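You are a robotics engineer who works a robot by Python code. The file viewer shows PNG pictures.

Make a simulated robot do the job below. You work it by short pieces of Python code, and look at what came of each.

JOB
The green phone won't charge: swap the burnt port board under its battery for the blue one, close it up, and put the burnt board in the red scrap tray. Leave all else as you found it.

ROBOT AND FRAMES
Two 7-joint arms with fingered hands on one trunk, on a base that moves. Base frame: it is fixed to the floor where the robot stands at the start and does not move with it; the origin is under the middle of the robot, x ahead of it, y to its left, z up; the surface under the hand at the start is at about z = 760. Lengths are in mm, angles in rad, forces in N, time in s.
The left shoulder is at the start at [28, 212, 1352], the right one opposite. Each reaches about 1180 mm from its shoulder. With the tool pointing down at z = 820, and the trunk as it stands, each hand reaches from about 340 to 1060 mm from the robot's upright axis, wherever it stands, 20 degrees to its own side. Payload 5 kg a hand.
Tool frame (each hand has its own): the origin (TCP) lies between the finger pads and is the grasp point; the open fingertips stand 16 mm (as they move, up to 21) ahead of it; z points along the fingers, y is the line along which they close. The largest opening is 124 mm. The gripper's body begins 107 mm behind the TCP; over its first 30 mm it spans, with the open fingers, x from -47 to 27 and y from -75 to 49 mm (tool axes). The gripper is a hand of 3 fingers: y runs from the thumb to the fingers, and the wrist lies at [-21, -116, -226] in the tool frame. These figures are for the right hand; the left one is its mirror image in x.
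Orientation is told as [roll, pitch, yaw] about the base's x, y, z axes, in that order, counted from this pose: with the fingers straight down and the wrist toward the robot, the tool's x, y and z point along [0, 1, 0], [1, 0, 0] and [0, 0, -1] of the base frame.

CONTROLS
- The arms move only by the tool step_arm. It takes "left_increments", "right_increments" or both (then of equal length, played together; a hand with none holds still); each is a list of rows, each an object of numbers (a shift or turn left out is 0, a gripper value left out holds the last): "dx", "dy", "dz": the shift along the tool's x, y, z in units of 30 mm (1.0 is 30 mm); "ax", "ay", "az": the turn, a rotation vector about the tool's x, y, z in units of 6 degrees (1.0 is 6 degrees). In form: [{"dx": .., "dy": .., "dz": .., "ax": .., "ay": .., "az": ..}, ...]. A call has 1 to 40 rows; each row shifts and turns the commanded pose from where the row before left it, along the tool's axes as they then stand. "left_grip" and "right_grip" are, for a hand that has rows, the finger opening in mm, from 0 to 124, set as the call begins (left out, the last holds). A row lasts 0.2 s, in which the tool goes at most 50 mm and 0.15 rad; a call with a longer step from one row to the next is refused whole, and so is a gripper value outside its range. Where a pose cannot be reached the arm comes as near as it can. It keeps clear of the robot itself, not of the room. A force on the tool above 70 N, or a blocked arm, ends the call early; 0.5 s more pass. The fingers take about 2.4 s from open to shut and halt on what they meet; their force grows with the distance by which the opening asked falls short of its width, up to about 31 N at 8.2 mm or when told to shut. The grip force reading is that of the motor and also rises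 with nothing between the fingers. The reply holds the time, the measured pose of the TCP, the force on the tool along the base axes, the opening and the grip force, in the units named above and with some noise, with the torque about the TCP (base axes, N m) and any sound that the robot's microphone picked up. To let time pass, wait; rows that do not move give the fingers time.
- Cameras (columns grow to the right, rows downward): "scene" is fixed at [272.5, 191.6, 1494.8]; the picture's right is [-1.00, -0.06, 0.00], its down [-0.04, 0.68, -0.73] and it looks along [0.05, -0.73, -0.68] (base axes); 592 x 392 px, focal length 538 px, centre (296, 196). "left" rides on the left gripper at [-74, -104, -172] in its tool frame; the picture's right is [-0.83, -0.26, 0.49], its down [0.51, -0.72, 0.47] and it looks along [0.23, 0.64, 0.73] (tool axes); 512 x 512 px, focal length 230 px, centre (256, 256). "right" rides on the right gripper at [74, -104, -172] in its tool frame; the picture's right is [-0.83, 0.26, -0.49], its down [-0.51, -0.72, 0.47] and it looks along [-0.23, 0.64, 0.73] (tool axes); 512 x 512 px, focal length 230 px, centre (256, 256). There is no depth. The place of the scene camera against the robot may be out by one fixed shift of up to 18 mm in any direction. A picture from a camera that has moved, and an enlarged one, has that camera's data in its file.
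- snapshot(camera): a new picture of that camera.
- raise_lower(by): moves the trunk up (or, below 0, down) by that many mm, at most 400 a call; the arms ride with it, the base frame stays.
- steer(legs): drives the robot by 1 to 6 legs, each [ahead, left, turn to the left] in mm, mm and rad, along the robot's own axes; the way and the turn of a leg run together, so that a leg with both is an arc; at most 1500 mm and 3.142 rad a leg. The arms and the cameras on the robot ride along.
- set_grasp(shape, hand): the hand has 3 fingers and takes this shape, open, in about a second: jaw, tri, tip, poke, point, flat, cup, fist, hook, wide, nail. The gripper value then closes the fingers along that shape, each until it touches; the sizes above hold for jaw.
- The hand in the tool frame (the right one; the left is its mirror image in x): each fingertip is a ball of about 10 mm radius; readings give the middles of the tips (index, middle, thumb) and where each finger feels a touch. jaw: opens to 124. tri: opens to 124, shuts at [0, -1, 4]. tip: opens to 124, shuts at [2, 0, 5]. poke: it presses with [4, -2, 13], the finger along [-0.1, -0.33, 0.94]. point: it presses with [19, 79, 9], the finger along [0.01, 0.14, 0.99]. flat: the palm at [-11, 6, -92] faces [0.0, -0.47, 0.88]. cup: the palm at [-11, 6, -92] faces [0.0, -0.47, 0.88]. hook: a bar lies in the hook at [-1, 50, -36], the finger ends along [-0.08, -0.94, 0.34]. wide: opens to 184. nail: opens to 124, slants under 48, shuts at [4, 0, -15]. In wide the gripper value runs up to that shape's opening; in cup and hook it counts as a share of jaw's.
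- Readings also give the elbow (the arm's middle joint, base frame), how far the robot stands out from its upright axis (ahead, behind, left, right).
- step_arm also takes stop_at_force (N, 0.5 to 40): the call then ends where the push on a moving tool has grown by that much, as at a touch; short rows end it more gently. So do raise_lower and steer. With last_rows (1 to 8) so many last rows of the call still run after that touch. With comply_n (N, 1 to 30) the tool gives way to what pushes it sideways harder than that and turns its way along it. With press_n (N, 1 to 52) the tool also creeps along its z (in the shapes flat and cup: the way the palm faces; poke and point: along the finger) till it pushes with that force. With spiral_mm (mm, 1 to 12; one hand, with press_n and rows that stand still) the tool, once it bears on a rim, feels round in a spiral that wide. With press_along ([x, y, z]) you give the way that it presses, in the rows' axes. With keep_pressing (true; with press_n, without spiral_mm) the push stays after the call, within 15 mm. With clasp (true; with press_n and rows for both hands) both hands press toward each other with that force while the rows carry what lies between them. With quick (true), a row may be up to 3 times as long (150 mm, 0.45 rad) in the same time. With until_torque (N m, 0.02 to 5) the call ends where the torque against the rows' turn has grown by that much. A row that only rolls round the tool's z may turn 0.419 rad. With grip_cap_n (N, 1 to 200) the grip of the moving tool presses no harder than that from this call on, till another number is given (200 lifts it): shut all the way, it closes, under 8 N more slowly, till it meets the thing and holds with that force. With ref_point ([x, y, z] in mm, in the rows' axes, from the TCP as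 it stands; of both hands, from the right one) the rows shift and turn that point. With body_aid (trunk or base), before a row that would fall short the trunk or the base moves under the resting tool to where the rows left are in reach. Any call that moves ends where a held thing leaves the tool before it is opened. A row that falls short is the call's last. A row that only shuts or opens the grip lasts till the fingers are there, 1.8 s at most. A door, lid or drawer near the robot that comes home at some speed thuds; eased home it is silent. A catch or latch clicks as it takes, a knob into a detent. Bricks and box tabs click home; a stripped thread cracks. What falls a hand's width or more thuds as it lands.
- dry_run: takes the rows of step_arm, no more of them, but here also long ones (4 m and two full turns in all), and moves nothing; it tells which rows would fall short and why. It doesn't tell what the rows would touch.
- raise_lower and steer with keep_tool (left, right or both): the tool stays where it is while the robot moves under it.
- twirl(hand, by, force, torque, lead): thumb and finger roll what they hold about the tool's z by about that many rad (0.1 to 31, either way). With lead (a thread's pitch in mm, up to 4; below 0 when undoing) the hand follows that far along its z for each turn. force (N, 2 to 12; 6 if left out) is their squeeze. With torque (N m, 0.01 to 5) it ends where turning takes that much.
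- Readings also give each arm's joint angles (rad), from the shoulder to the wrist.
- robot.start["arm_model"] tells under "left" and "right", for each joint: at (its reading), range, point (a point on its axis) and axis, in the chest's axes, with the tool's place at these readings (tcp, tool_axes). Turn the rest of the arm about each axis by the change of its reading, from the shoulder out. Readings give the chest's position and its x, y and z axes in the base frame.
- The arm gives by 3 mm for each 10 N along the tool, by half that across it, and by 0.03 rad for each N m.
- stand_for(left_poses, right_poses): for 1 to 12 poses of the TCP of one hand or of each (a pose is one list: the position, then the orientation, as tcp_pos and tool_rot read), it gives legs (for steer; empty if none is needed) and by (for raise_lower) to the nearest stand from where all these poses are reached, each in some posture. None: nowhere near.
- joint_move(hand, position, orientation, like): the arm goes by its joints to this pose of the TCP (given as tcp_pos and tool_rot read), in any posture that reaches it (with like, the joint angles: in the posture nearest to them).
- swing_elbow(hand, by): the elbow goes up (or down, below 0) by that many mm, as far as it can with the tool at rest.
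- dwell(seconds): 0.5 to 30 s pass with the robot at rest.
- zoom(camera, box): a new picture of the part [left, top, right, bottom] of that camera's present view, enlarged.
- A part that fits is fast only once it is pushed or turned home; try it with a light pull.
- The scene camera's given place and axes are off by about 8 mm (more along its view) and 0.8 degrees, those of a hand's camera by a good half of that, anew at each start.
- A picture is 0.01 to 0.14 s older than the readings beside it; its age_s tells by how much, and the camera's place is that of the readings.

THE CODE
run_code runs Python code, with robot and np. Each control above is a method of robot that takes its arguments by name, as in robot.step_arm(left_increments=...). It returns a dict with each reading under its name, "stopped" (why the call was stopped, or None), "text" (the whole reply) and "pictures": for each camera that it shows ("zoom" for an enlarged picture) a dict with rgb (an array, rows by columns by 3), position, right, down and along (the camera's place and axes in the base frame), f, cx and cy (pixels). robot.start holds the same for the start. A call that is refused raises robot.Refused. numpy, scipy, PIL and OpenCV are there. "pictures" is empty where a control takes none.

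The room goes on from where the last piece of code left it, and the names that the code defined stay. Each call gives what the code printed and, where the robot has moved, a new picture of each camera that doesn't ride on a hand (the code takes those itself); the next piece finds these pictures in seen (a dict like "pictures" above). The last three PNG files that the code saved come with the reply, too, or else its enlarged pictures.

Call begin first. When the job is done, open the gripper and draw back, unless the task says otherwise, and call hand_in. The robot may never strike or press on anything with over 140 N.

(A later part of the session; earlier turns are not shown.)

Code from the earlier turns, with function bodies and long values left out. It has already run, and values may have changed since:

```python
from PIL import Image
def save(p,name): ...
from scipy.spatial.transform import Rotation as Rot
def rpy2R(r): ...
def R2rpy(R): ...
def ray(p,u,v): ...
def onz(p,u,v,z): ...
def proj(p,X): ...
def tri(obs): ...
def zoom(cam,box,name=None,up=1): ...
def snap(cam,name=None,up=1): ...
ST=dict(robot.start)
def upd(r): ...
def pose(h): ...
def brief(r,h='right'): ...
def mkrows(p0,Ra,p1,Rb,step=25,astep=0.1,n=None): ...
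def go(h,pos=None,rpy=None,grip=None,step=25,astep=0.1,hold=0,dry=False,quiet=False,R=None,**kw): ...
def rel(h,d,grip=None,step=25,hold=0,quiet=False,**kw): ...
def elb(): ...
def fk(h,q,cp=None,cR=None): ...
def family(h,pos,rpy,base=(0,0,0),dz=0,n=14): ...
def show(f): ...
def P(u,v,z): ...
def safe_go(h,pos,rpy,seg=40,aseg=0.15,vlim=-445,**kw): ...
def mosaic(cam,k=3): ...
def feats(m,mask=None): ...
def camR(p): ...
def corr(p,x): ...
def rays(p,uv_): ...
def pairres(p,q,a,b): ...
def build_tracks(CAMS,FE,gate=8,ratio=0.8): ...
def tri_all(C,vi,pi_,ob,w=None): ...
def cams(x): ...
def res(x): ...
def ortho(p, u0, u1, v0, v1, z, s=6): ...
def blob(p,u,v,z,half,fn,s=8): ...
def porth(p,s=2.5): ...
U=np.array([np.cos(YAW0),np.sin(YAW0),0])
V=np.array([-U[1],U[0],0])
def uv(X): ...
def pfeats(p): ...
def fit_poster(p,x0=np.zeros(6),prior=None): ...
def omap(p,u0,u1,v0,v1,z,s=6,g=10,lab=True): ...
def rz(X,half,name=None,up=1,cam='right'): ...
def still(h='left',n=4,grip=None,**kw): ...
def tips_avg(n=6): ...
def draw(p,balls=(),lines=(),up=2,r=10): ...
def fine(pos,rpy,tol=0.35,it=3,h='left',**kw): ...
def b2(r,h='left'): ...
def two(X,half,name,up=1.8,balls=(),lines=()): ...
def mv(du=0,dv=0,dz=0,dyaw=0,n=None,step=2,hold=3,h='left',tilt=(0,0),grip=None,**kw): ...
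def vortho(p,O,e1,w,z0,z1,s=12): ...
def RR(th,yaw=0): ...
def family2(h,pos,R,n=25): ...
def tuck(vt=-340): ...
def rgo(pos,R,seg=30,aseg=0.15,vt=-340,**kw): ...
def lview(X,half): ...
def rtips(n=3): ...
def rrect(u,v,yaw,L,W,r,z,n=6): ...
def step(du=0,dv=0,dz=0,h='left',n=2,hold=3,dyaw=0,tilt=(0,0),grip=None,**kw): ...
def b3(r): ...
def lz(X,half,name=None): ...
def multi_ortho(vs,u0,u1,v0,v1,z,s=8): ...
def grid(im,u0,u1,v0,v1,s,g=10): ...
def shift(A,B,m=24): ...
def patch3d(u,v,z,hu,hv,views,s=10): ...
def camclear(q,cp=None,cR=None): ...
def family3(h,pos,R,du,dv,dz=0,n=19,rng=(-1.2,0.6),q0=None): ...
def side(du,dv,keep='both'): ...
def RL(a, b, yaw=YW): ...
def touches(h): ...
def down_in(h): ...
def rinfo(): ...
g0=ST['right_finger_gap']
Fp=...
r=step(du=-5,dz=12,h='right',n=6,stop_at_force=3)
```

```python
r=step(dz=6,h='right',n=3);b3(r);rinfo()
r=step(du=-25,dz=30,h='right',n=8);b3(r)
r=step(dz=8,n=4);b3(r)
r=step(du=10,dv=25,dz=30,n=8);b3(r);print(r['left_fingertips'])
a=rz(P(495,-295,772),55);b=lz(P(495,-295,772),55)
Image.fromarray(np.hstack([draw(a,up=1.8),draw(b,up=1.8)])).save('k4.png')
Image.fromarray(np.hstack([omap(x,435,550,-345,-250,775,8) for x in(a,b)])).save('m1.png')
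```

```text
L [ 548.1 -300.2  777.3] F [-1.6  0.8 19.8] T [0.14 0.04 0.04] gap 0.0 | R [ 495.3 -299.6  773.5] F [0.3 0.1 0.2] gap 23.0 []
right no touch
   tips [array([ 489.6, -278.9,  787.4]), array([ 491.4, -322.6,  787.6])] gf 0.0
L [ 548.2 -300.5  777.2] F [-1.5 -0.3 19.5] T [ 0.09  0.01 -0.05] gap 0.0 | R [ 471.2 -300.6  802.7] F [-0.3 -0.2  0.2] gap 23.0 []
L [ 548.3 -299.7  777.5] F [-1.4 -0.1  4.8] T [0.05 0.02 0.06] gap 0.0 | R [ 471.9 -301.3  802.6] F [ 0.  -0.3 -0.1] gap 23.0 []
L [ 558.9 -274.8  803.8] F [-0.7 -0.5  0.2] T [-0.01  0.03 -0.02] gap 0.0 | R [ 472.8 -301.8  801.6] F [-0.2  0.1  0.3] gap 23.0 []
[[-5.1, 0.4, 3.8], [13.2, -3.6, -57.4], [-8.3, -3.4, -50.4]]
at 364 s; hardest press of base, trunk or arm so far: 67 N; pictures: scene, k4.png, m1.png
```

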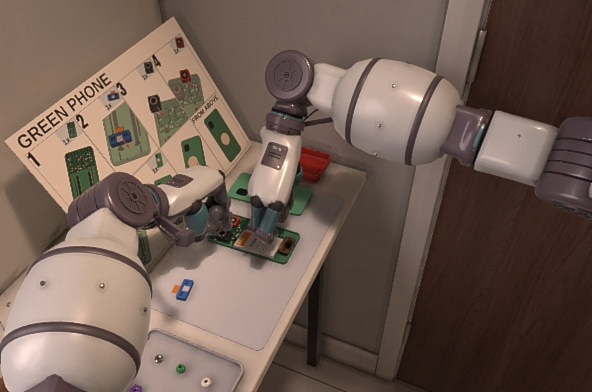

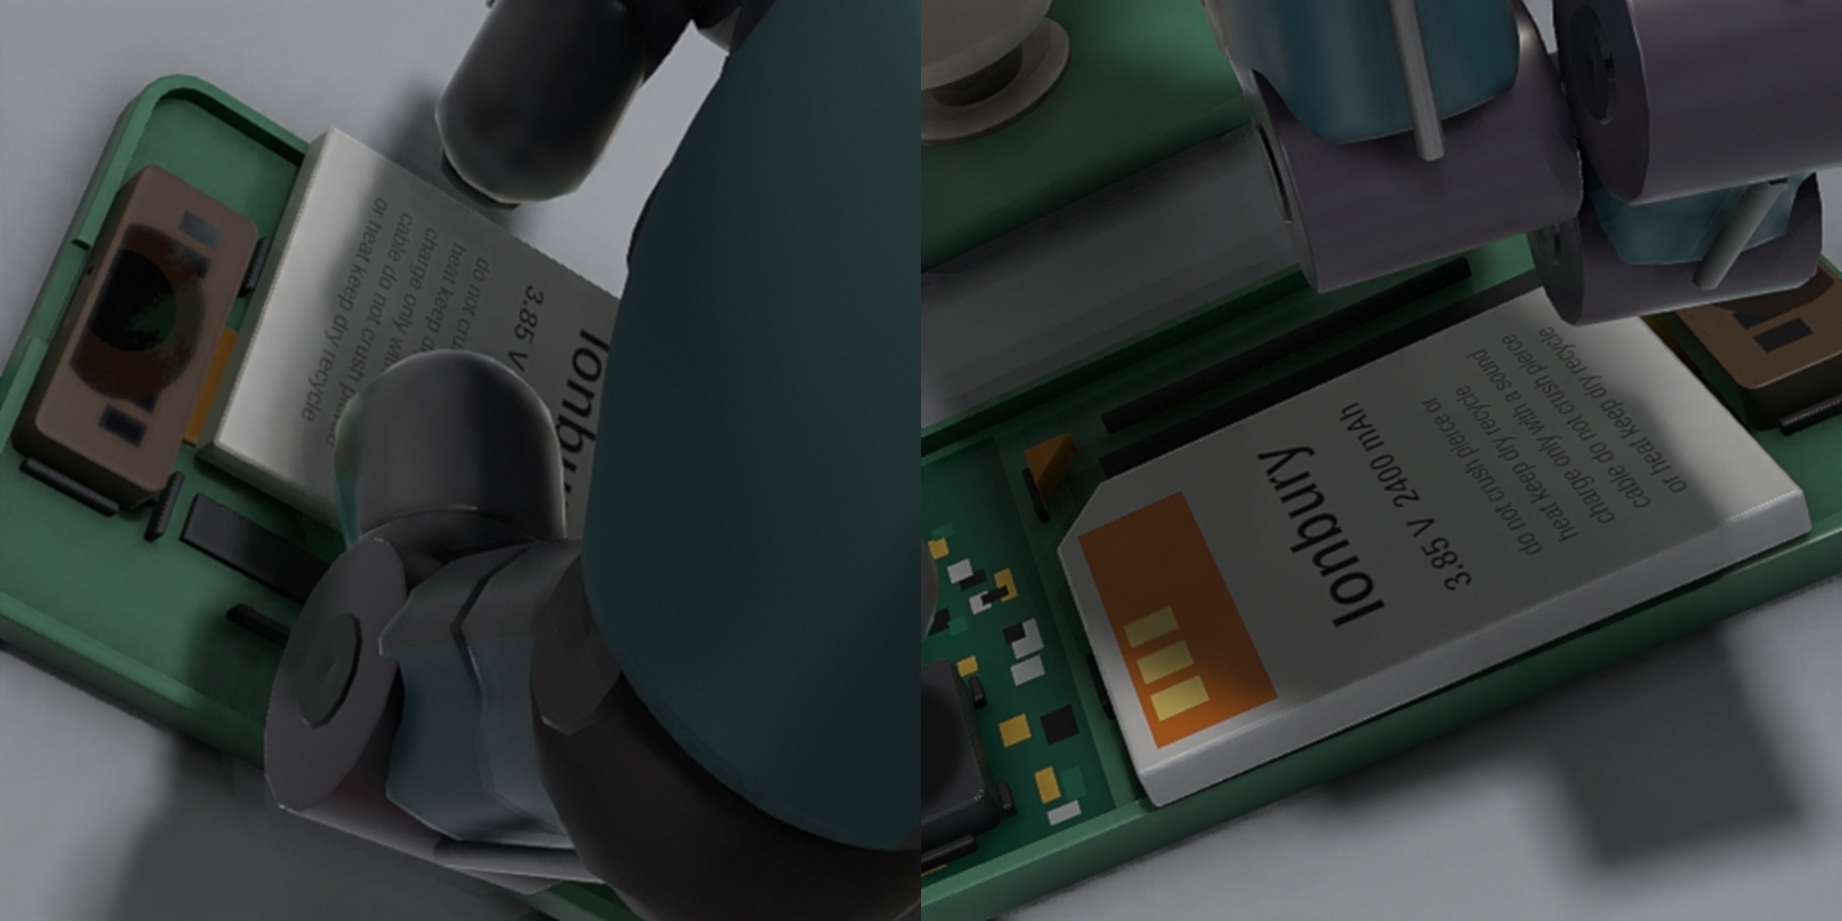

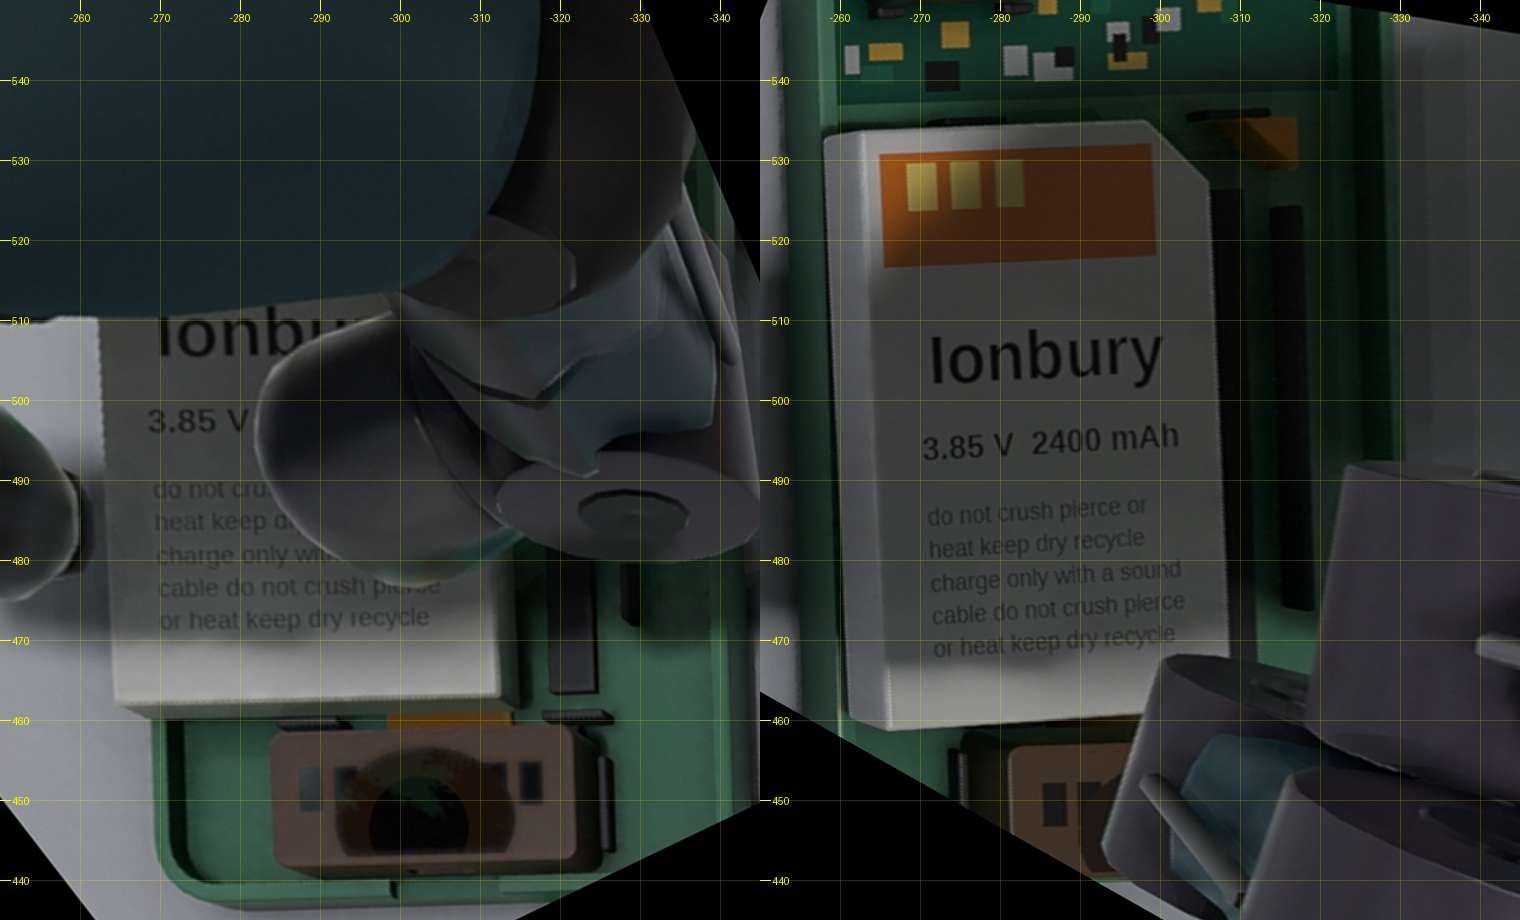

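```python
r=go('left',P(600,-160,865),R=RL(0.1,0.1),quiet=True,step=12,stop_at_force=4);b3(r);elb()
RN2=Rot.from_rotvec(U*0.115).as_matrix()@RR(0.05,0.035)
TN=np.array([3.5,-0.7,-15.0])
r=still('right',n=6,grip=46,grip_cap_n=5)
r=go('right',P(495,-286.4,793)-RN2@TN,R=RN2,quiet=True,step=5,astep=0.03,hold=2,stop_at_force=3);b3(r);elb()
TWR=rtips();print(camclear(ST['right_joint angles']))
a,b=two(P(495,-287,778),48,'k4',balls=TWR[[0,2]])
Image.fromarray(np.hstack([omap(x,450,540,-335,-245,774,9) for x in(a,b)])).save('m1.png')
```

```text
L [ 601.5 -159.6  865. ] F [ 0.4  0.  -0.3] T [ 0.03  0.   -0.01] gap 0.0 | R [ 472.7 -301.8  801.6] F [-0.1 -1.  -0.4] gap 23.0 []
left elbow [ 540.7  201.3 1039.3] u,v 442 371 q [1.005, 0.339, -0.923, 1.438, 1.185, -1.059, -0.457]
right elbow [ -79.4 -360.  1028.4] u,v 46 -366 q [0.778, 0.642, -0.538, 1.372, 1.459, -1.625, -1.651]
L [ 601.3 -159.8  864.5] F [-0.1  0.3 -0. ] T [-0.    0.03 -0.01] gap 0.0 | R [ 500.3 -283.4  779. ] F [ 0.3 -0.2  0.1] gap 44.7 []
left elbow [ 540.7  201.3 1039.3] u,v 442 371 q [1.005, 0.339, -0.925, 1.438, 1.185, -1.059, -0.457]
right elbow [ -37.4 -350.  1020. ] u,v 82 -342 q [0.819, 0.564, -0.546, 1.222, 1.489, -1.632, -1.742]
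right tips [array([ 495.7, -252.1,  796.7]), array([ 509.6, -293.8,  835.8]), array([ 498.3, -318.1,  790.8])]
(89, 64)
at 377 s; hardest press of base, trunk or arm so far: 67 N; pictures: scene, k4.png, m1.png
```

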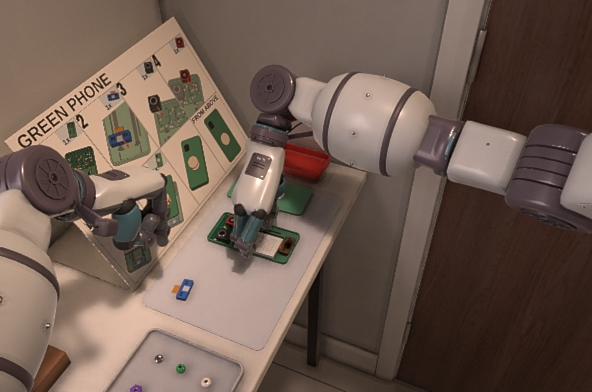

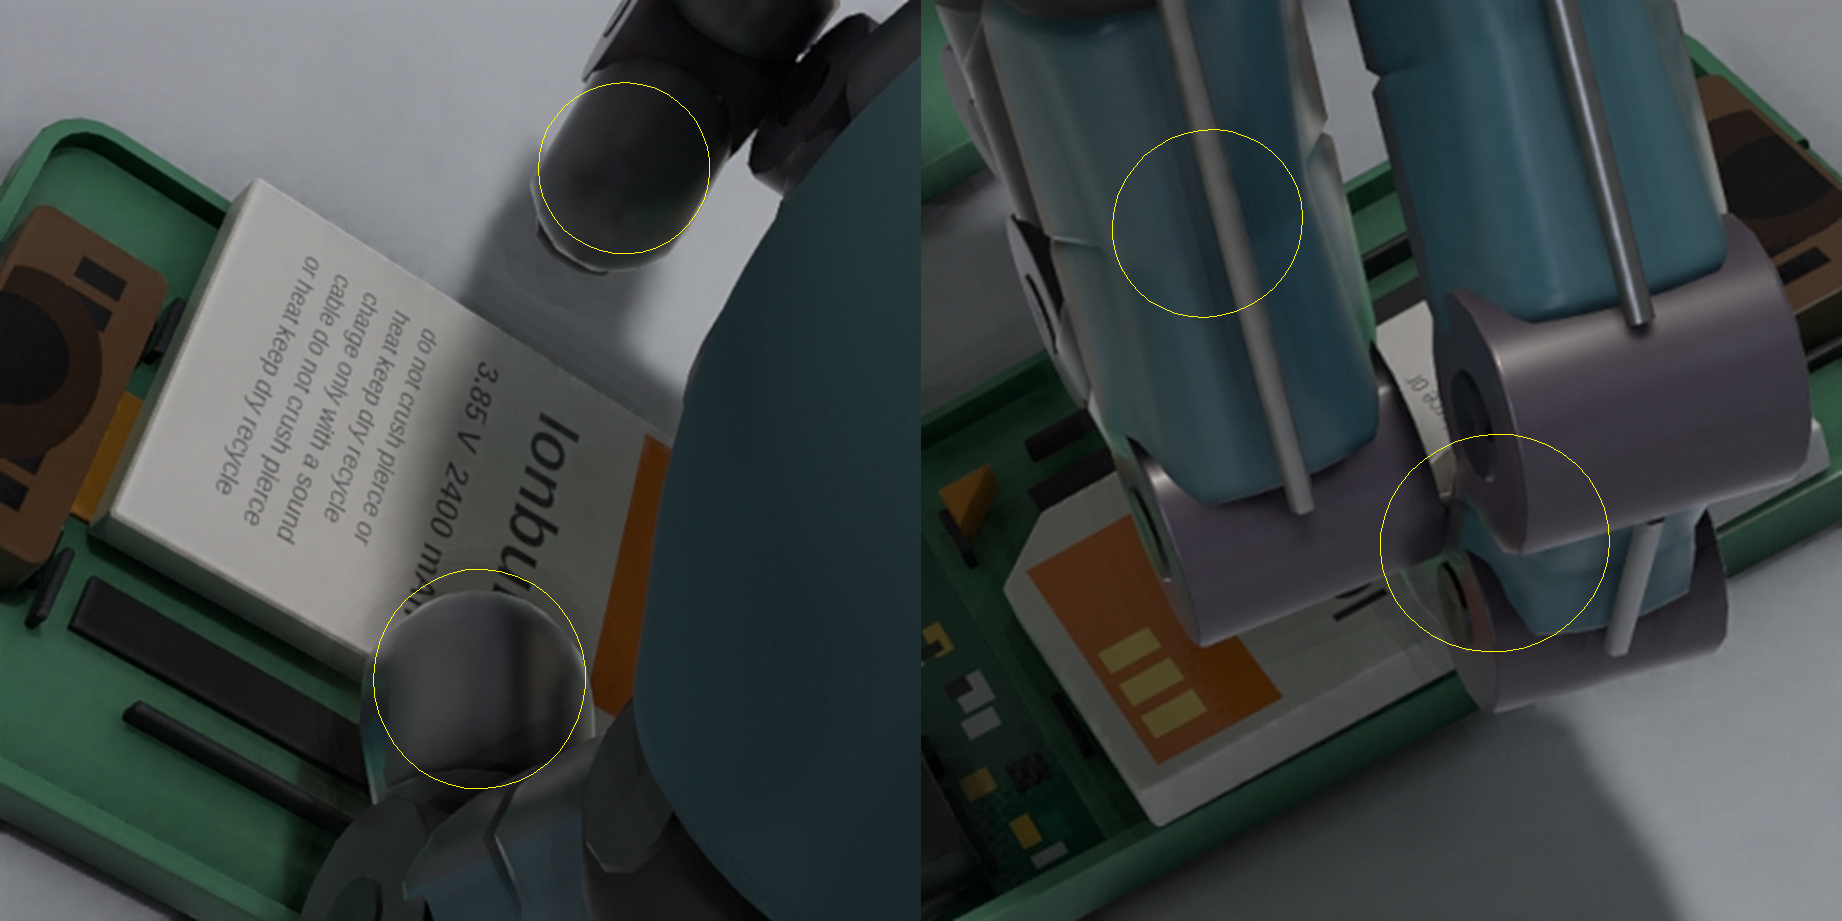

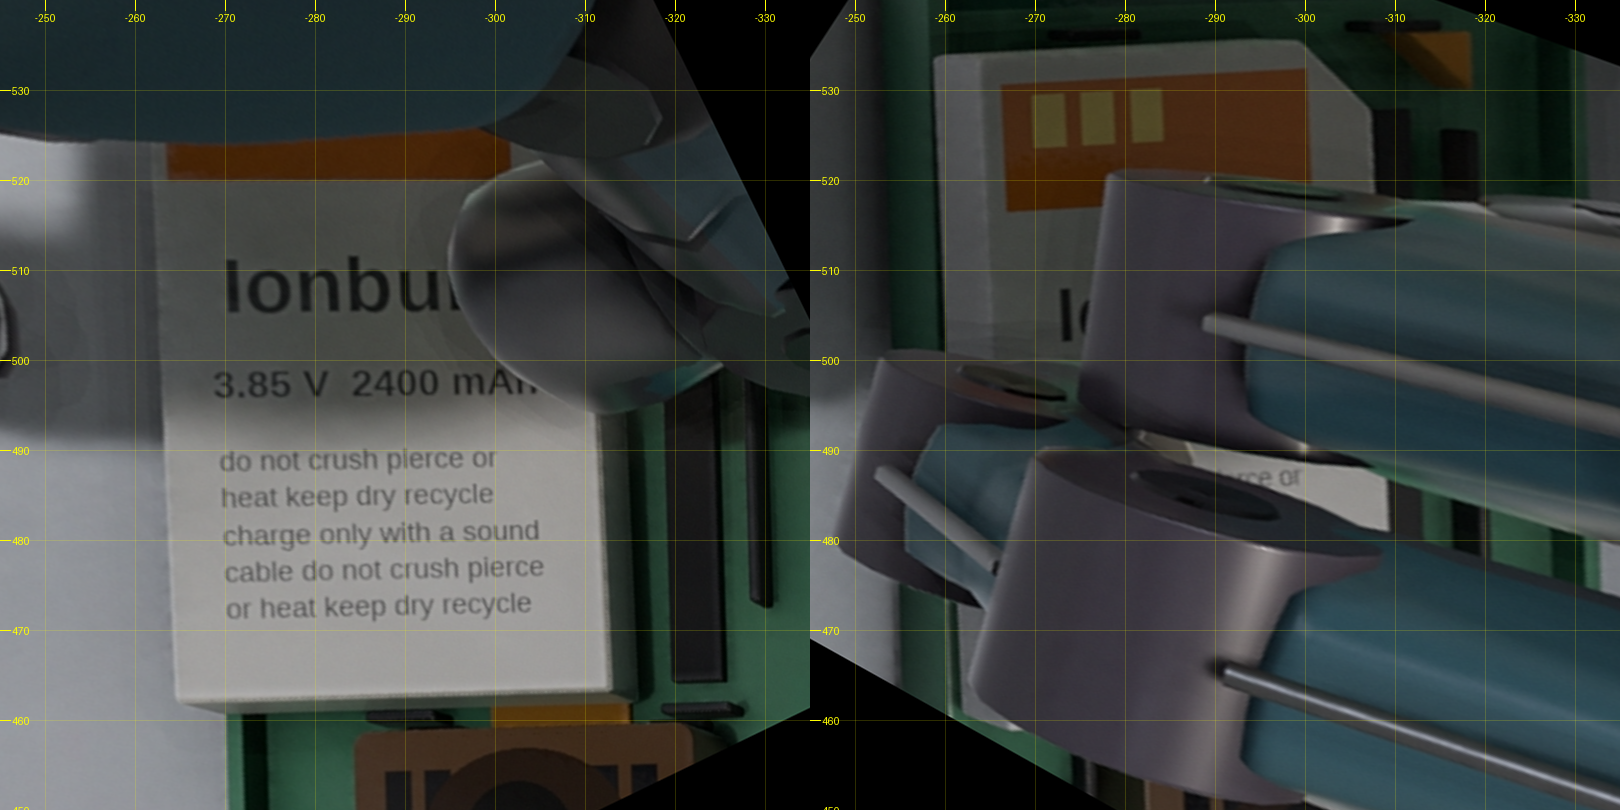

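```python
r=step(du=-2,dv=-0.5,dz=-8,h='right',n=6,stop_at_force=2);b3(r);rinfo()
r=step(dz=-9,h='right',n=14,stop_at_force=2.5);b3(r)
r=upd(robot.dwell(seconds=0.5));b3(r);rinfo()
a,b=two(P(495,-287,776),48,'k4')
```

```text
L [ 600.6 -160.   863.5] F [-0.1  0.2 -0. ] T [-0.    0.01 -0.01] gap 0.0 | R [ 497.3 -283.6  769.5] F [0.5 0.1 0. ] gap 44.7 []
right no touch
   tips [array([ 492.8, -252.2,  787.3]), array([ 495.3, -318.2,  781.4])] gf 0.1
L [ 600.5 -160.   863.5] F [0.  0.  0.2] T [ 0.    0.   -0.01] gap 0.0 | R [ 497.5 -282.   766. ] F [0.5 0.9 1.2] gap 45.3 ['stopped in row 10 (right hand): the force on the tool changed by as much as was asked; the commanded pose now ']
L [ 600.4 -159.8  863.8] F [-0.1  0.1  0.1] T [-0.01 -0.   -0.01] gap 0.0 | R [ 497.3 -281.9  766.5] F [-0.6  0.4  0.9] gap 46.5 []
right touch [None, None, array([ 495.7, -321.8,  769.1])]
   tips [array([ 492.8, -250.4,  784.3]), array([ 495. , -317.3,  778.2])] gf 0.0
at 382 s; hardest press of base, trunk or arm so far: 67 N; pictures: scene, k4.png
```

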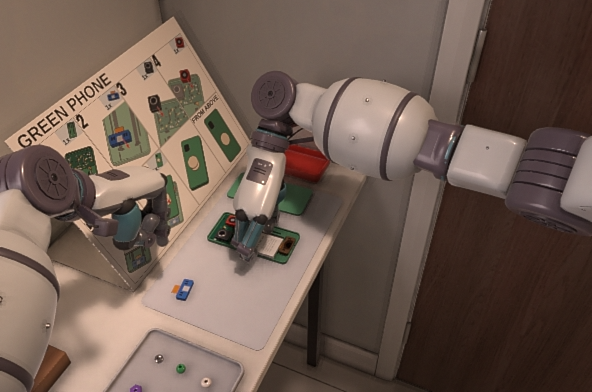

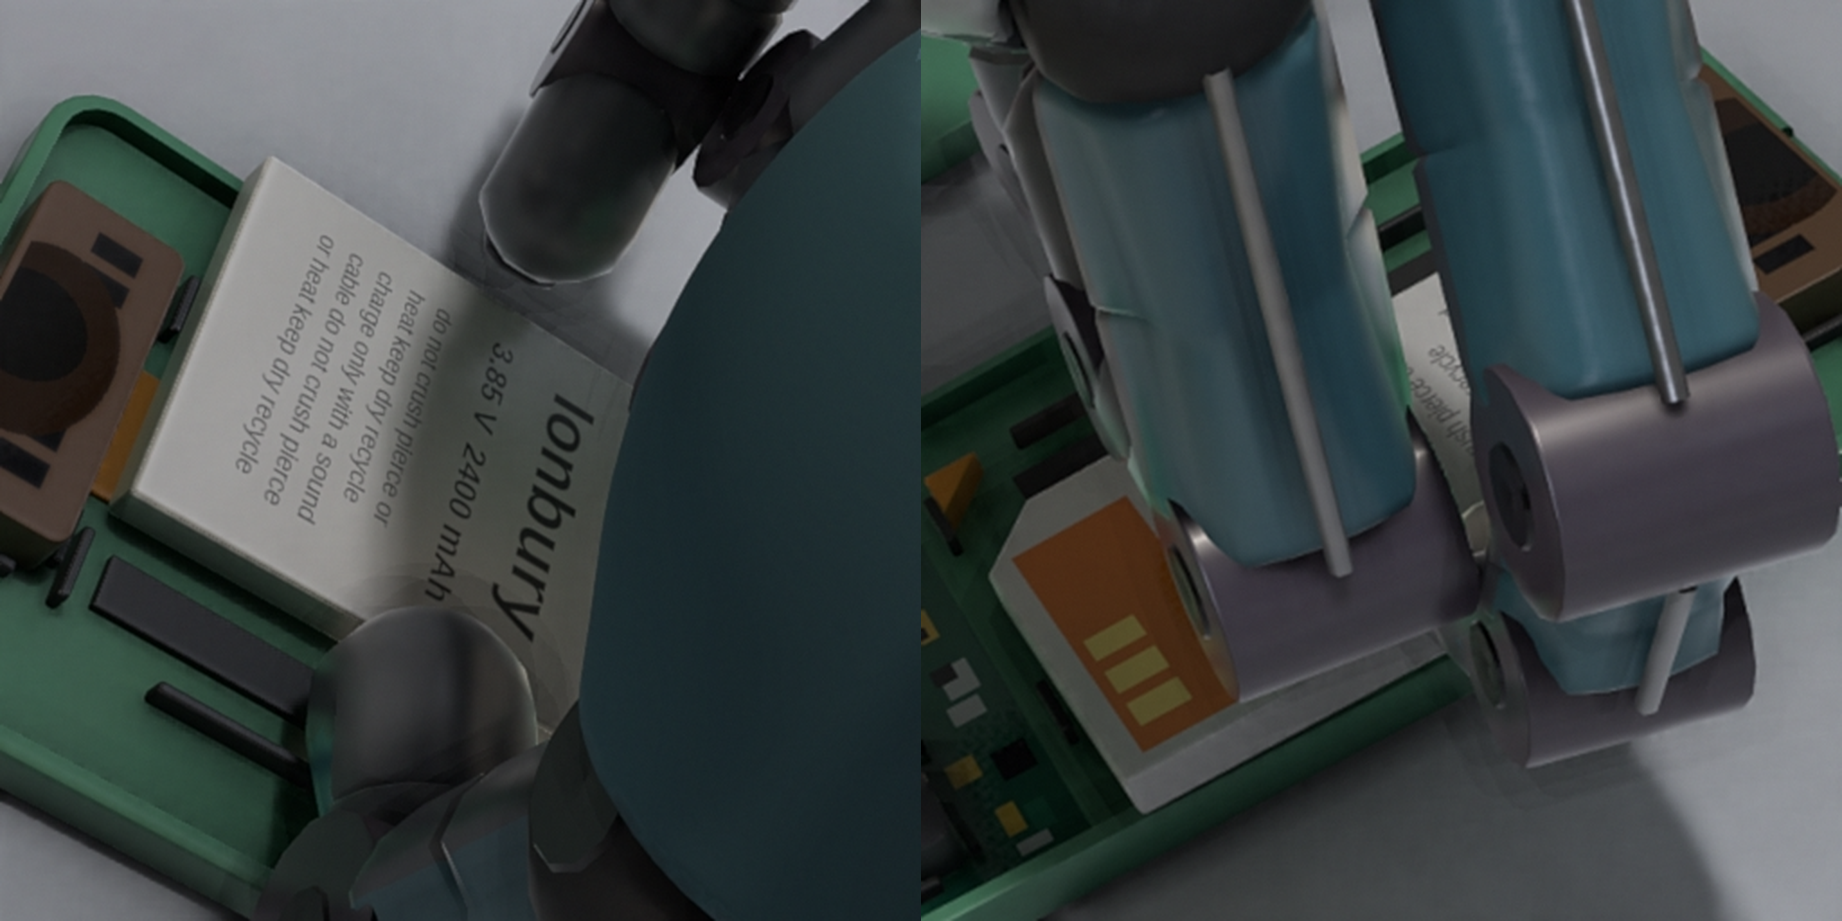

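```python
def rot_about(h,pt,rv,d=(0,0,0),n=6,hold=3,**kw):
    p0,Ra=pose(h);Q=Rot.from_rotvec(rv).as_matrix();p1=pt+Q@(p0-pt)+np.array(d)
    return upd(robot.step_arm(**{h+'_increments':mkrows(p0,Ra,p1,Q@Ra,n=n)+[dict(dx=0)]*hold},**kw))
r=rot_about('right',P(495.7,-321.8,769),-U*0.055,d=P(0,-1.5,0.3),stop_at_force=3);b3(r);rinfo()
r=upd(robot.step_arm(right_increments=[dict(dx=0)]*5,press_n=2,press_along=down_in('right')));b3(r);rinfo()
r=upd(robot.step_arm(right_increments=[dict(dx=0)]*8,right_grip=0,grip_cap_n=5,press_n=2,press_along=down_in('right')));b3(r);rinfo()
a,b=two(P(495,-287,776),48,'k4')
```

```text
L [ 600.5 -159.8  863.8] F [-0.1 -0.2 -0.1] T [ 0.03 -0.03 -0.01] gap 0.0 | R [ 497.6 -285.3  764.3] F [0.1 1.2 2.4] gap 46.3 []
right touch [None, None, array([ 495.3, -323.7,  768.6])]
   tips [array([ 493. , -253. ,  780.4]), array([ 495. , -320.8,  779.2])] gf 0.0
L [ 600.4 -159.7  863.8] F [ 0.2 -0.2 -0.2] T [-0.01 -0.01  0.03] gap 0.0 | R [ 496.5 -287.   765.8] F [-0.5  1.2  2.4] gap 45.4 []
right touch [None, None, array([ 495.4, -325.5,  769.4])]
   tips [array([ 492. , -254.6,  781.9]), array([ 494.2, -321.9,  780.6])] gf 0.0
L [ 600.4 -159.9  863.4] F [-0.1 -0.   0.2] T [-0.01  0.02  0.01] gap 0.0 | R [ 496.6 -287.2  766.1] F [ 0.4 -0.7  2. ] gap 38.5 []
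right touch [array([ 494.5, -264.4,  775.4]), None, array([ 497.8, -310.4,  771.1])]
   tips [array([ 490.7, -259.3,  781.1]), array([ 492.8, -319. ,  779.7])] gf 5.2
at 387 s; hardest press of base, trunk or arm so far: 67 N; pictures: scene, k4.png
```

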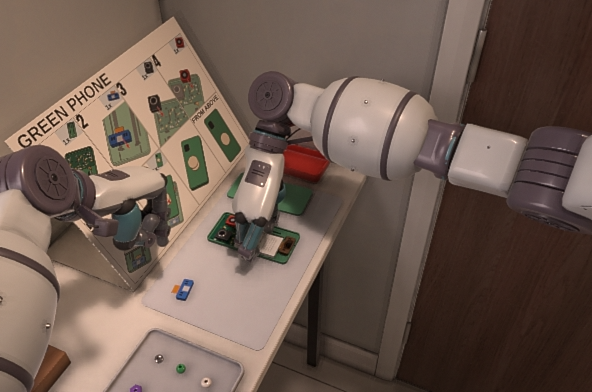

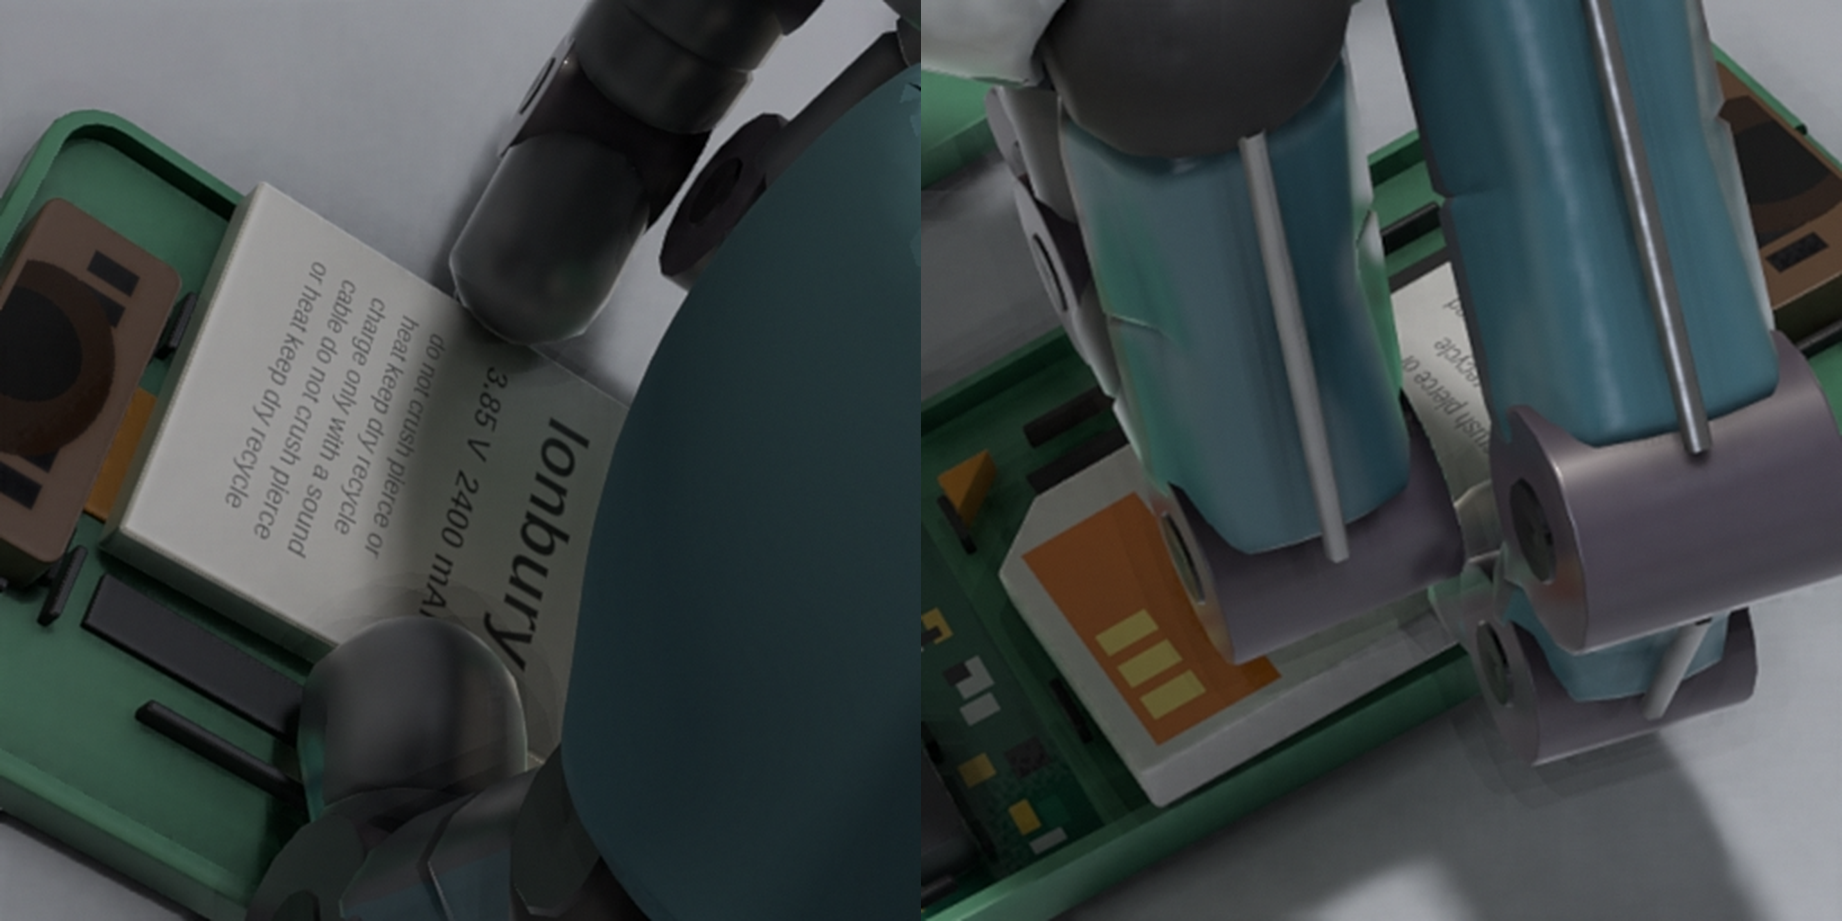

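```python
r=step(dz=10,h='right',n=5);b3(r);rinfo()
r=upd(robot.dwell(seconds=1));b3(r);rinfo()
a,b=two(P(495,-287,782),50,'k4')
```

```text
L [ 600.6 -160.   863.6] F [ 0.4 -0.2  0.3] T [ 0.05 -0.03  0.03] gap 0.0 | R [ 498.5 -286.7  774.3] F [-0.2 -0.  -0.2] gap 38.1 []
right touch [array([ 497.5, -263.9,  782.1]), None, array([ 501.1, -310.4,  779. ])]
   tips [array([ 492.6, -258.8,  789.3]), array([ 494.7, -318.5,  787.9])] gf 5.0
L [ 600.6 -160.   863.6] F [-0.2  0.3 -0.4] T [ 0.    0.   -0.01] gap 0.0 | R [ 498.5 -286.6  774.1] F [-0.3 -0.2 -0.7] gap 38.1 []
right touch [array([ 498.2, -263.5,  781.7]), None, array([ 500.9, -310. ,  778.4])]
   tips [array([ 492.6, -258.7,  789.1]), array([ 494.6, -318.4,  787.7])] gf 5.1
at 390 s; hardest press of base, trunk or arm so far: 67 N; pictures: scene, k4.png
```

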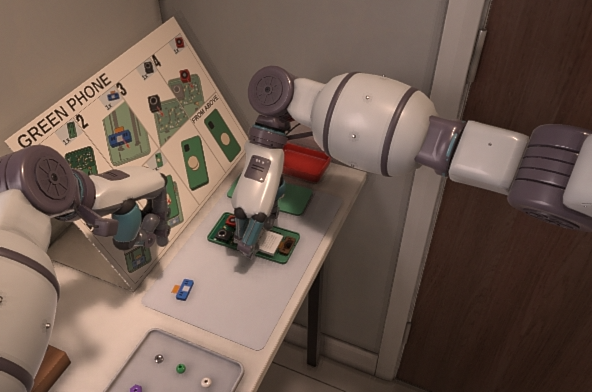

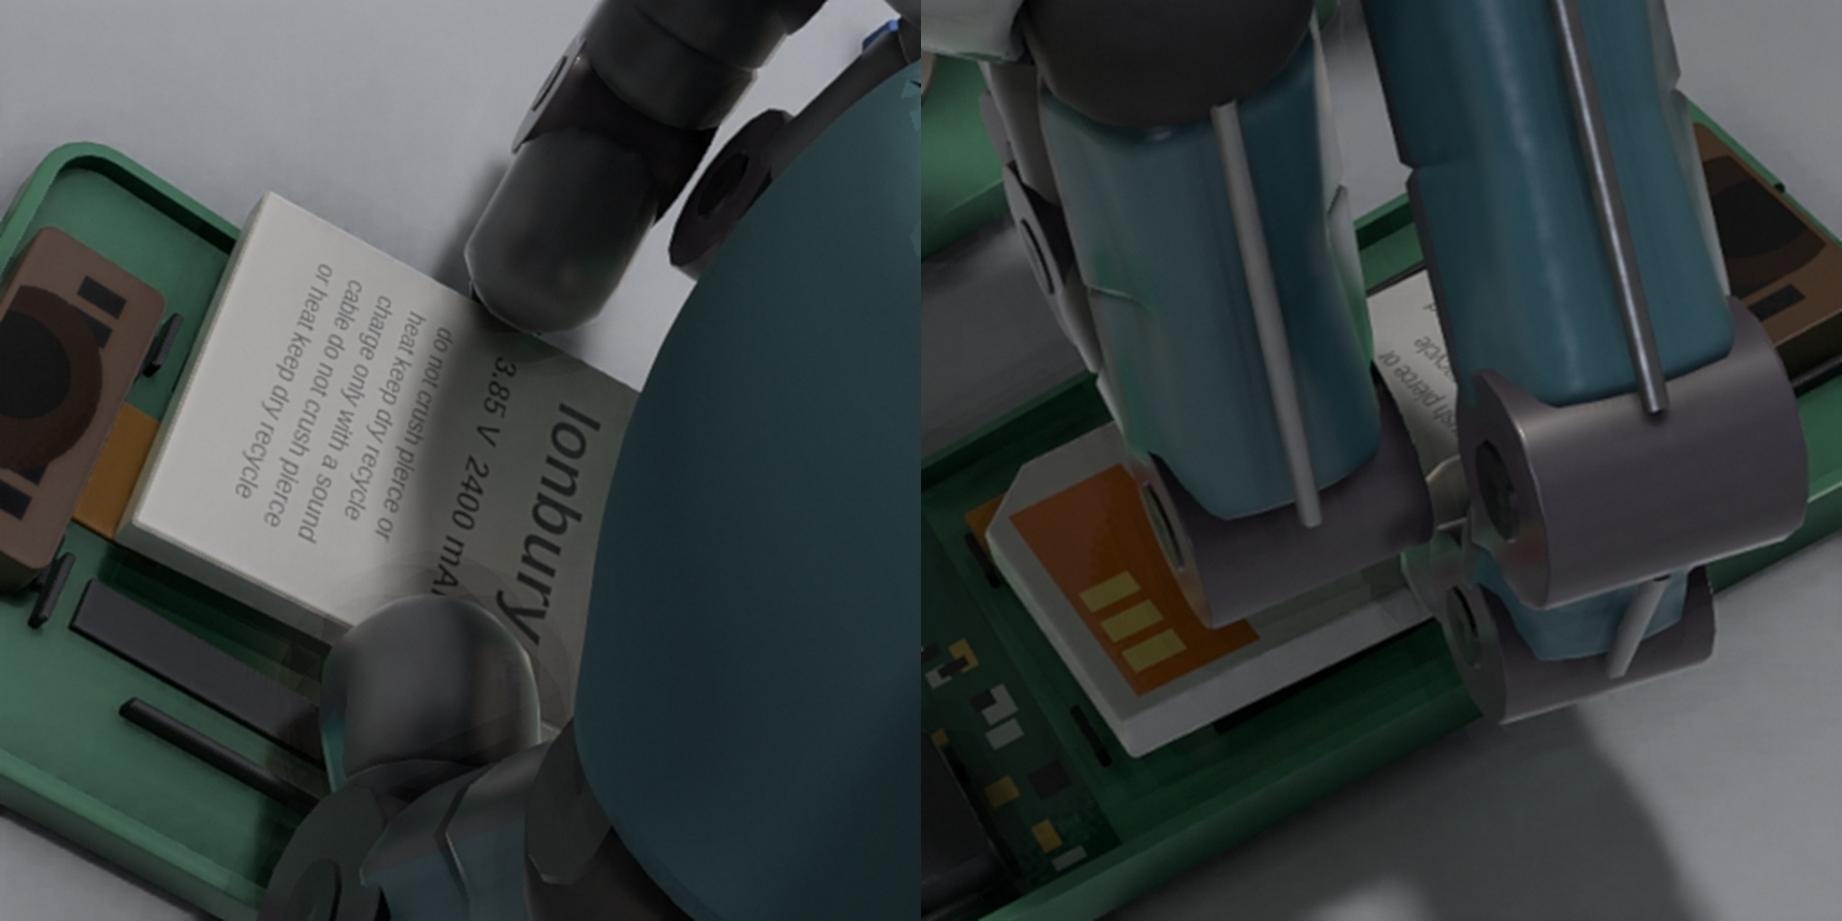

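```python
r=step(dz=7,h='right',n=4,hold=0);b3(r)
if not r['stopped']:
    r=step(du=-12,dv=80,h='right',n=14,hold=1);b3(r);rinfo();elb()
if not r['stopped']:
    p,R=pose('right');r=rot_about('right',p+R@np.array([0,0,-6.]),-U*0.05+V*0.04,d=P(0,0,-6),n=6);b3(r);rinfo()
    r=step(dz=-18,h='right',n=20,stop_at_force=2);b3(r);rinfo()
a,b=two(P(485,-207,772),55,'k4')
```

```text
L [ 600.6 -160.   863.6] F [-0.5 -0.2 -0.2] T [-0.02  0.   -0.02] gap 0.0 | R [ 498.4 -285.3  781.8] F [-0.3 -0.7 -0.9] gap 38.1 []
L [ 600.5 -159.9  863.6] F [0.7 0.2 1. ] T [0.   0.   0.01] gap 0.0 | R [ 486.7 -206.2  782.2] F [-0.1 -0.1  0. ] gap 38.1 []
right touch [array([ 487.9, -182.7,  789.2]), None, array([ 489.4, -229.7,  786.6])]
   tips [array([ 480.8, -178.3,  797.1]), array([ 482.9, -238. ,  795.8])] gf 5.1
left elbow [ 540.7  201.3 1039.3] u,v 442 371 q [1.005, 0.339, -0.925, 1.438, 1.185, -1.059, -0.457]
right elbow [ -54.7 -327.8 1002.5] u,v 59 -327 q [0.742, 0.553, -0.574, 1.44, 1.417, -1.576, -1.566]
L [ 600.6 -160.   863.6] F [-0.  -0.  -0.1] T [-0.04 -0.05  0.  ] gap 0.0 | R [ 486.3 -206.5  775.9] F [-0.2 -0.2 -0.4] gap 37.9 []
right touch [array([ 486.9, -183.8,  781.8]), None, array([ 487.9, -230.1,  781.1])]
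   tips [array([ 481. , -177.9,  789.6]), array([ 483.2, -238. ,  791.4])] gf 4.7
L [ 600.5 -160.   863.4] F [-0.3  0.1  0.4] T [-0.01 -0.03 -0.01] gap 0.0 | R [ 487.1 -205.6  759.8] F [-0.2 -0.2  0.2] gap 37.9 ['stopped in row 21 (right hand): the force on the tool changed by as much as was asked; the commanded pose now ']
right touch [array([ 487.3, -182.7,  765.6]), None, array([ 490.4, -228.8,  764.6])]
   tips [array([ 481.8, -176.9,  773.5]), array([ 485. , -237.2,  775.9])] gf 4.9
at 401 s; hardest press of base, trunk or arm so far: 67 N; pictures: scene, k4.png
```

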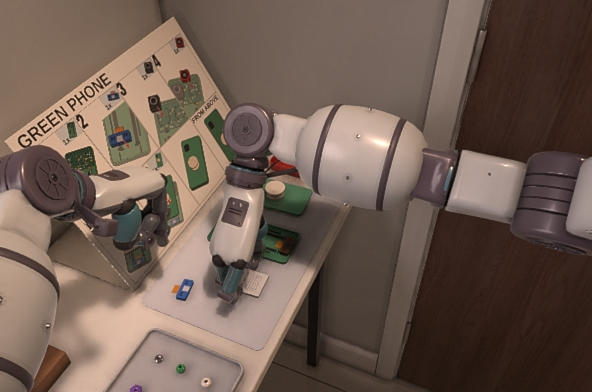

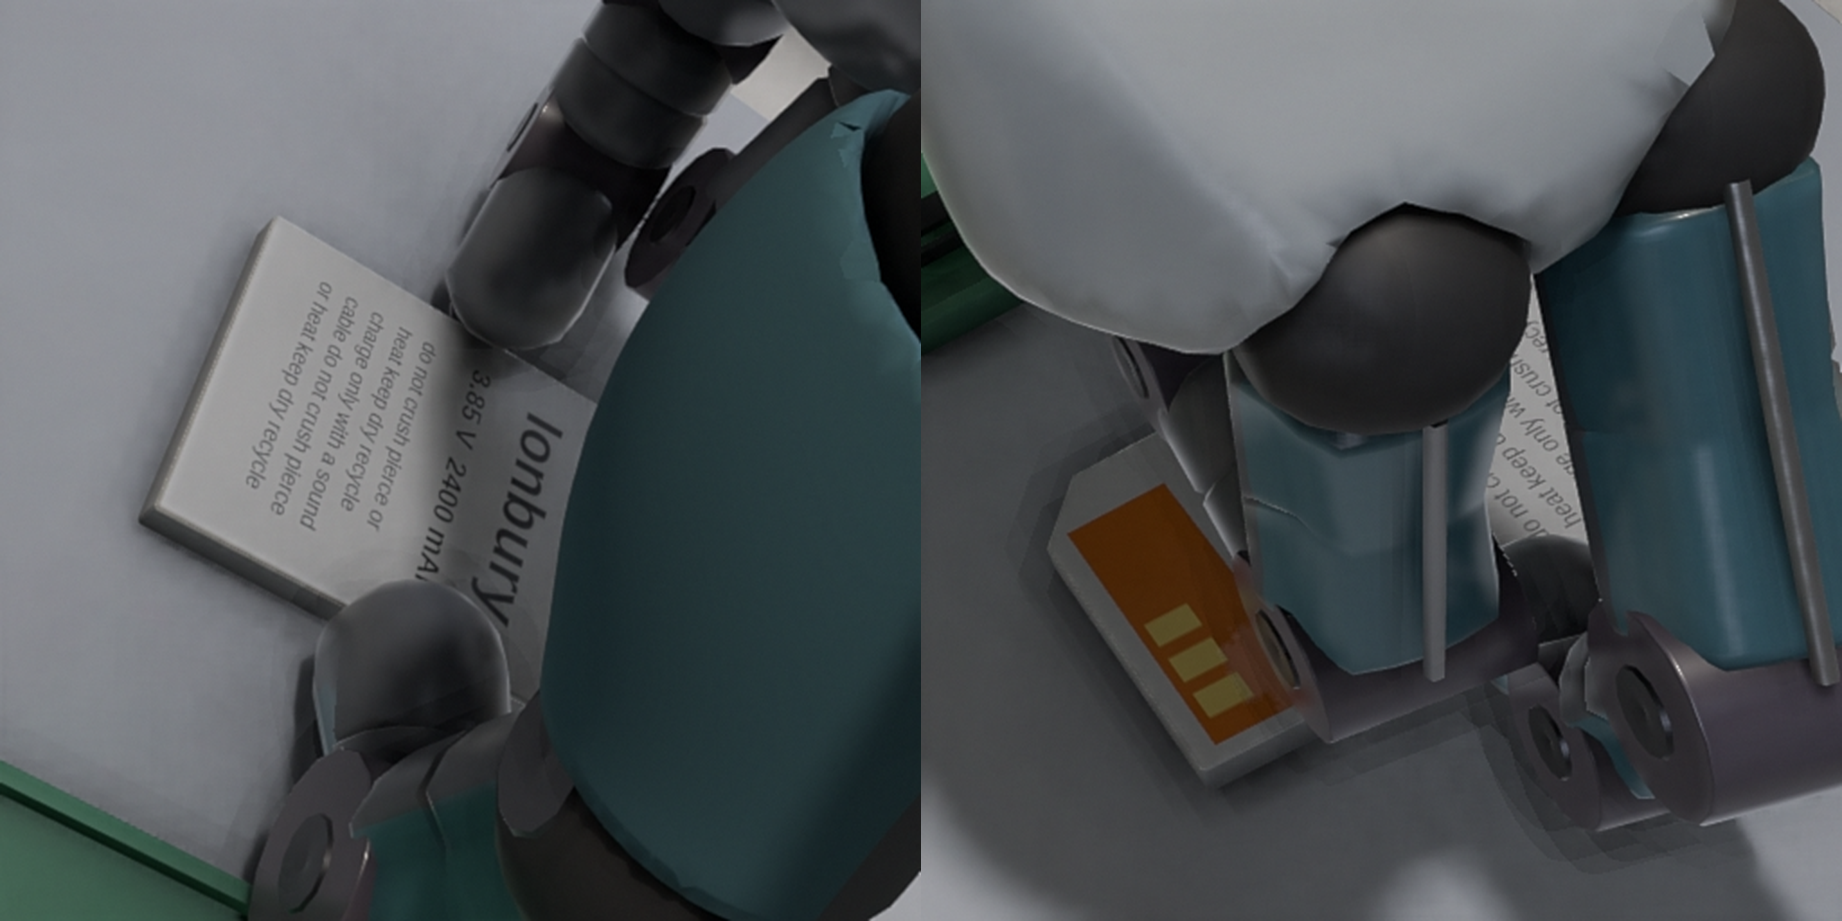

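```python
r=still('right',n=5,grip=45);b3(r);rinfo()
r=step(dz=30,h='right',n=8);b3(r)
RN3=Rot.from_rotvec(U*0.025).as_matrix()@RR(0.05,0.02)
r=go('right',P(445,-302,805)-RN3@TN,R=RN3,quiet=True,step=10,astep=0.03,hold=2,grip=40,stop_at_force=3);b3(r);elb();print(camclear(ST['right_joint angles']))
RP=RL(0.15,0.42);TIPP=np.array([-4.7,1.0,3.7])
r=go('left',P(560,-260,830),R=RP,quiet=True,step=12,stop_at_force=3);b3(r)
r=go('left',P(528,-299,792)-RP@TIPP,R=RP,quiet=True,step=6,hold=2,stop_at_force=3);b3(r);elb()
a=rz(P(455,-300,770),42);b=lz(P(470,-300,770),55)
Image.fromarray(np.hstack([draw(a,up=1.8),draw(b,up=1.8)])).save('k4.png')
Image.fromarray(np.hstack([omap(x,425,490,-345,-255,772.5,10) for x in(a,b)])).save('m1.png')
```

```text
L [ 600.6 -160.   863.6] F [-0.1 -0.1 -0.2] T [ 0.03 -0.02 -0.02] gap 0.0 | R [ 487.2 -205.6  759.8] F [ 0.1  0.1 -0.1] gap 46.3 []
right no touch
   tips [array([ 482.8, -171.4,  773.6]), array([ 485.1, -238.9,  774.8])] gf 0.0
L [ 600.6 -160.   863.5] F [ 0.   0.2 -0.2] T [0.03 0.   0.  ] gap 0.0 | R [ 485.7 -206.8  791.1] F [-0.3  0.  -0.3] gap 46.3 []
L [ 600.6 -160.   863.5] F [0.  0.3 0.1] T [ 0.01 -0.05 -0.05] gap 0.0 | R [ 450.2 -301.4  787.6] F [ 0.3 -0.6  0. ] gap 39.2 []
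left elbow [ 540.7  201.3 1039.3] u,v 442 371 q [1.005, 0.339, -0.925, 1.438, 1.185, -1.059, -0.457]
right elbow [ -99.2 -353.4 1025.8] u,v 25 -366 q [0.724, 0.665, -0.52, 1.414, 1.454, -1.609, -1.655]
(92, 61)
L [ 560.9 -258.8  831.6] F [-0.7  0.4 -0.2] T [-0.01 -0.    0.01] gap 0.0 | R [ 450.3 -301.3  787.8] F [-0.5 -0.2  0.8] gap 39.2 []
L [ 532.9 -297.1  792.5] F [ 0.1 -0.1  0.3] T [0.   0.02 0.01] gap 0.0 | R [ 450.4 -301.2  787.7] F [ 0.3  0.2 -0.4] gap 39.2 []
left elbow [442.  145.2 972.4] u,v 367 285 q [0.85, 0.112, -0.873, 1.222, 1.281, -0.724, -0.731]
right elbow [ -99.2 -353.4 1025.8] u,v 25 -366 q [0.726, 0.665, -0.52, 1.414, 1.454, -1.609, -1.655]
at 418 s; hardest press of base, trunk or arm so far: 67 N; pictures: scene, k4.png, m1.png
```

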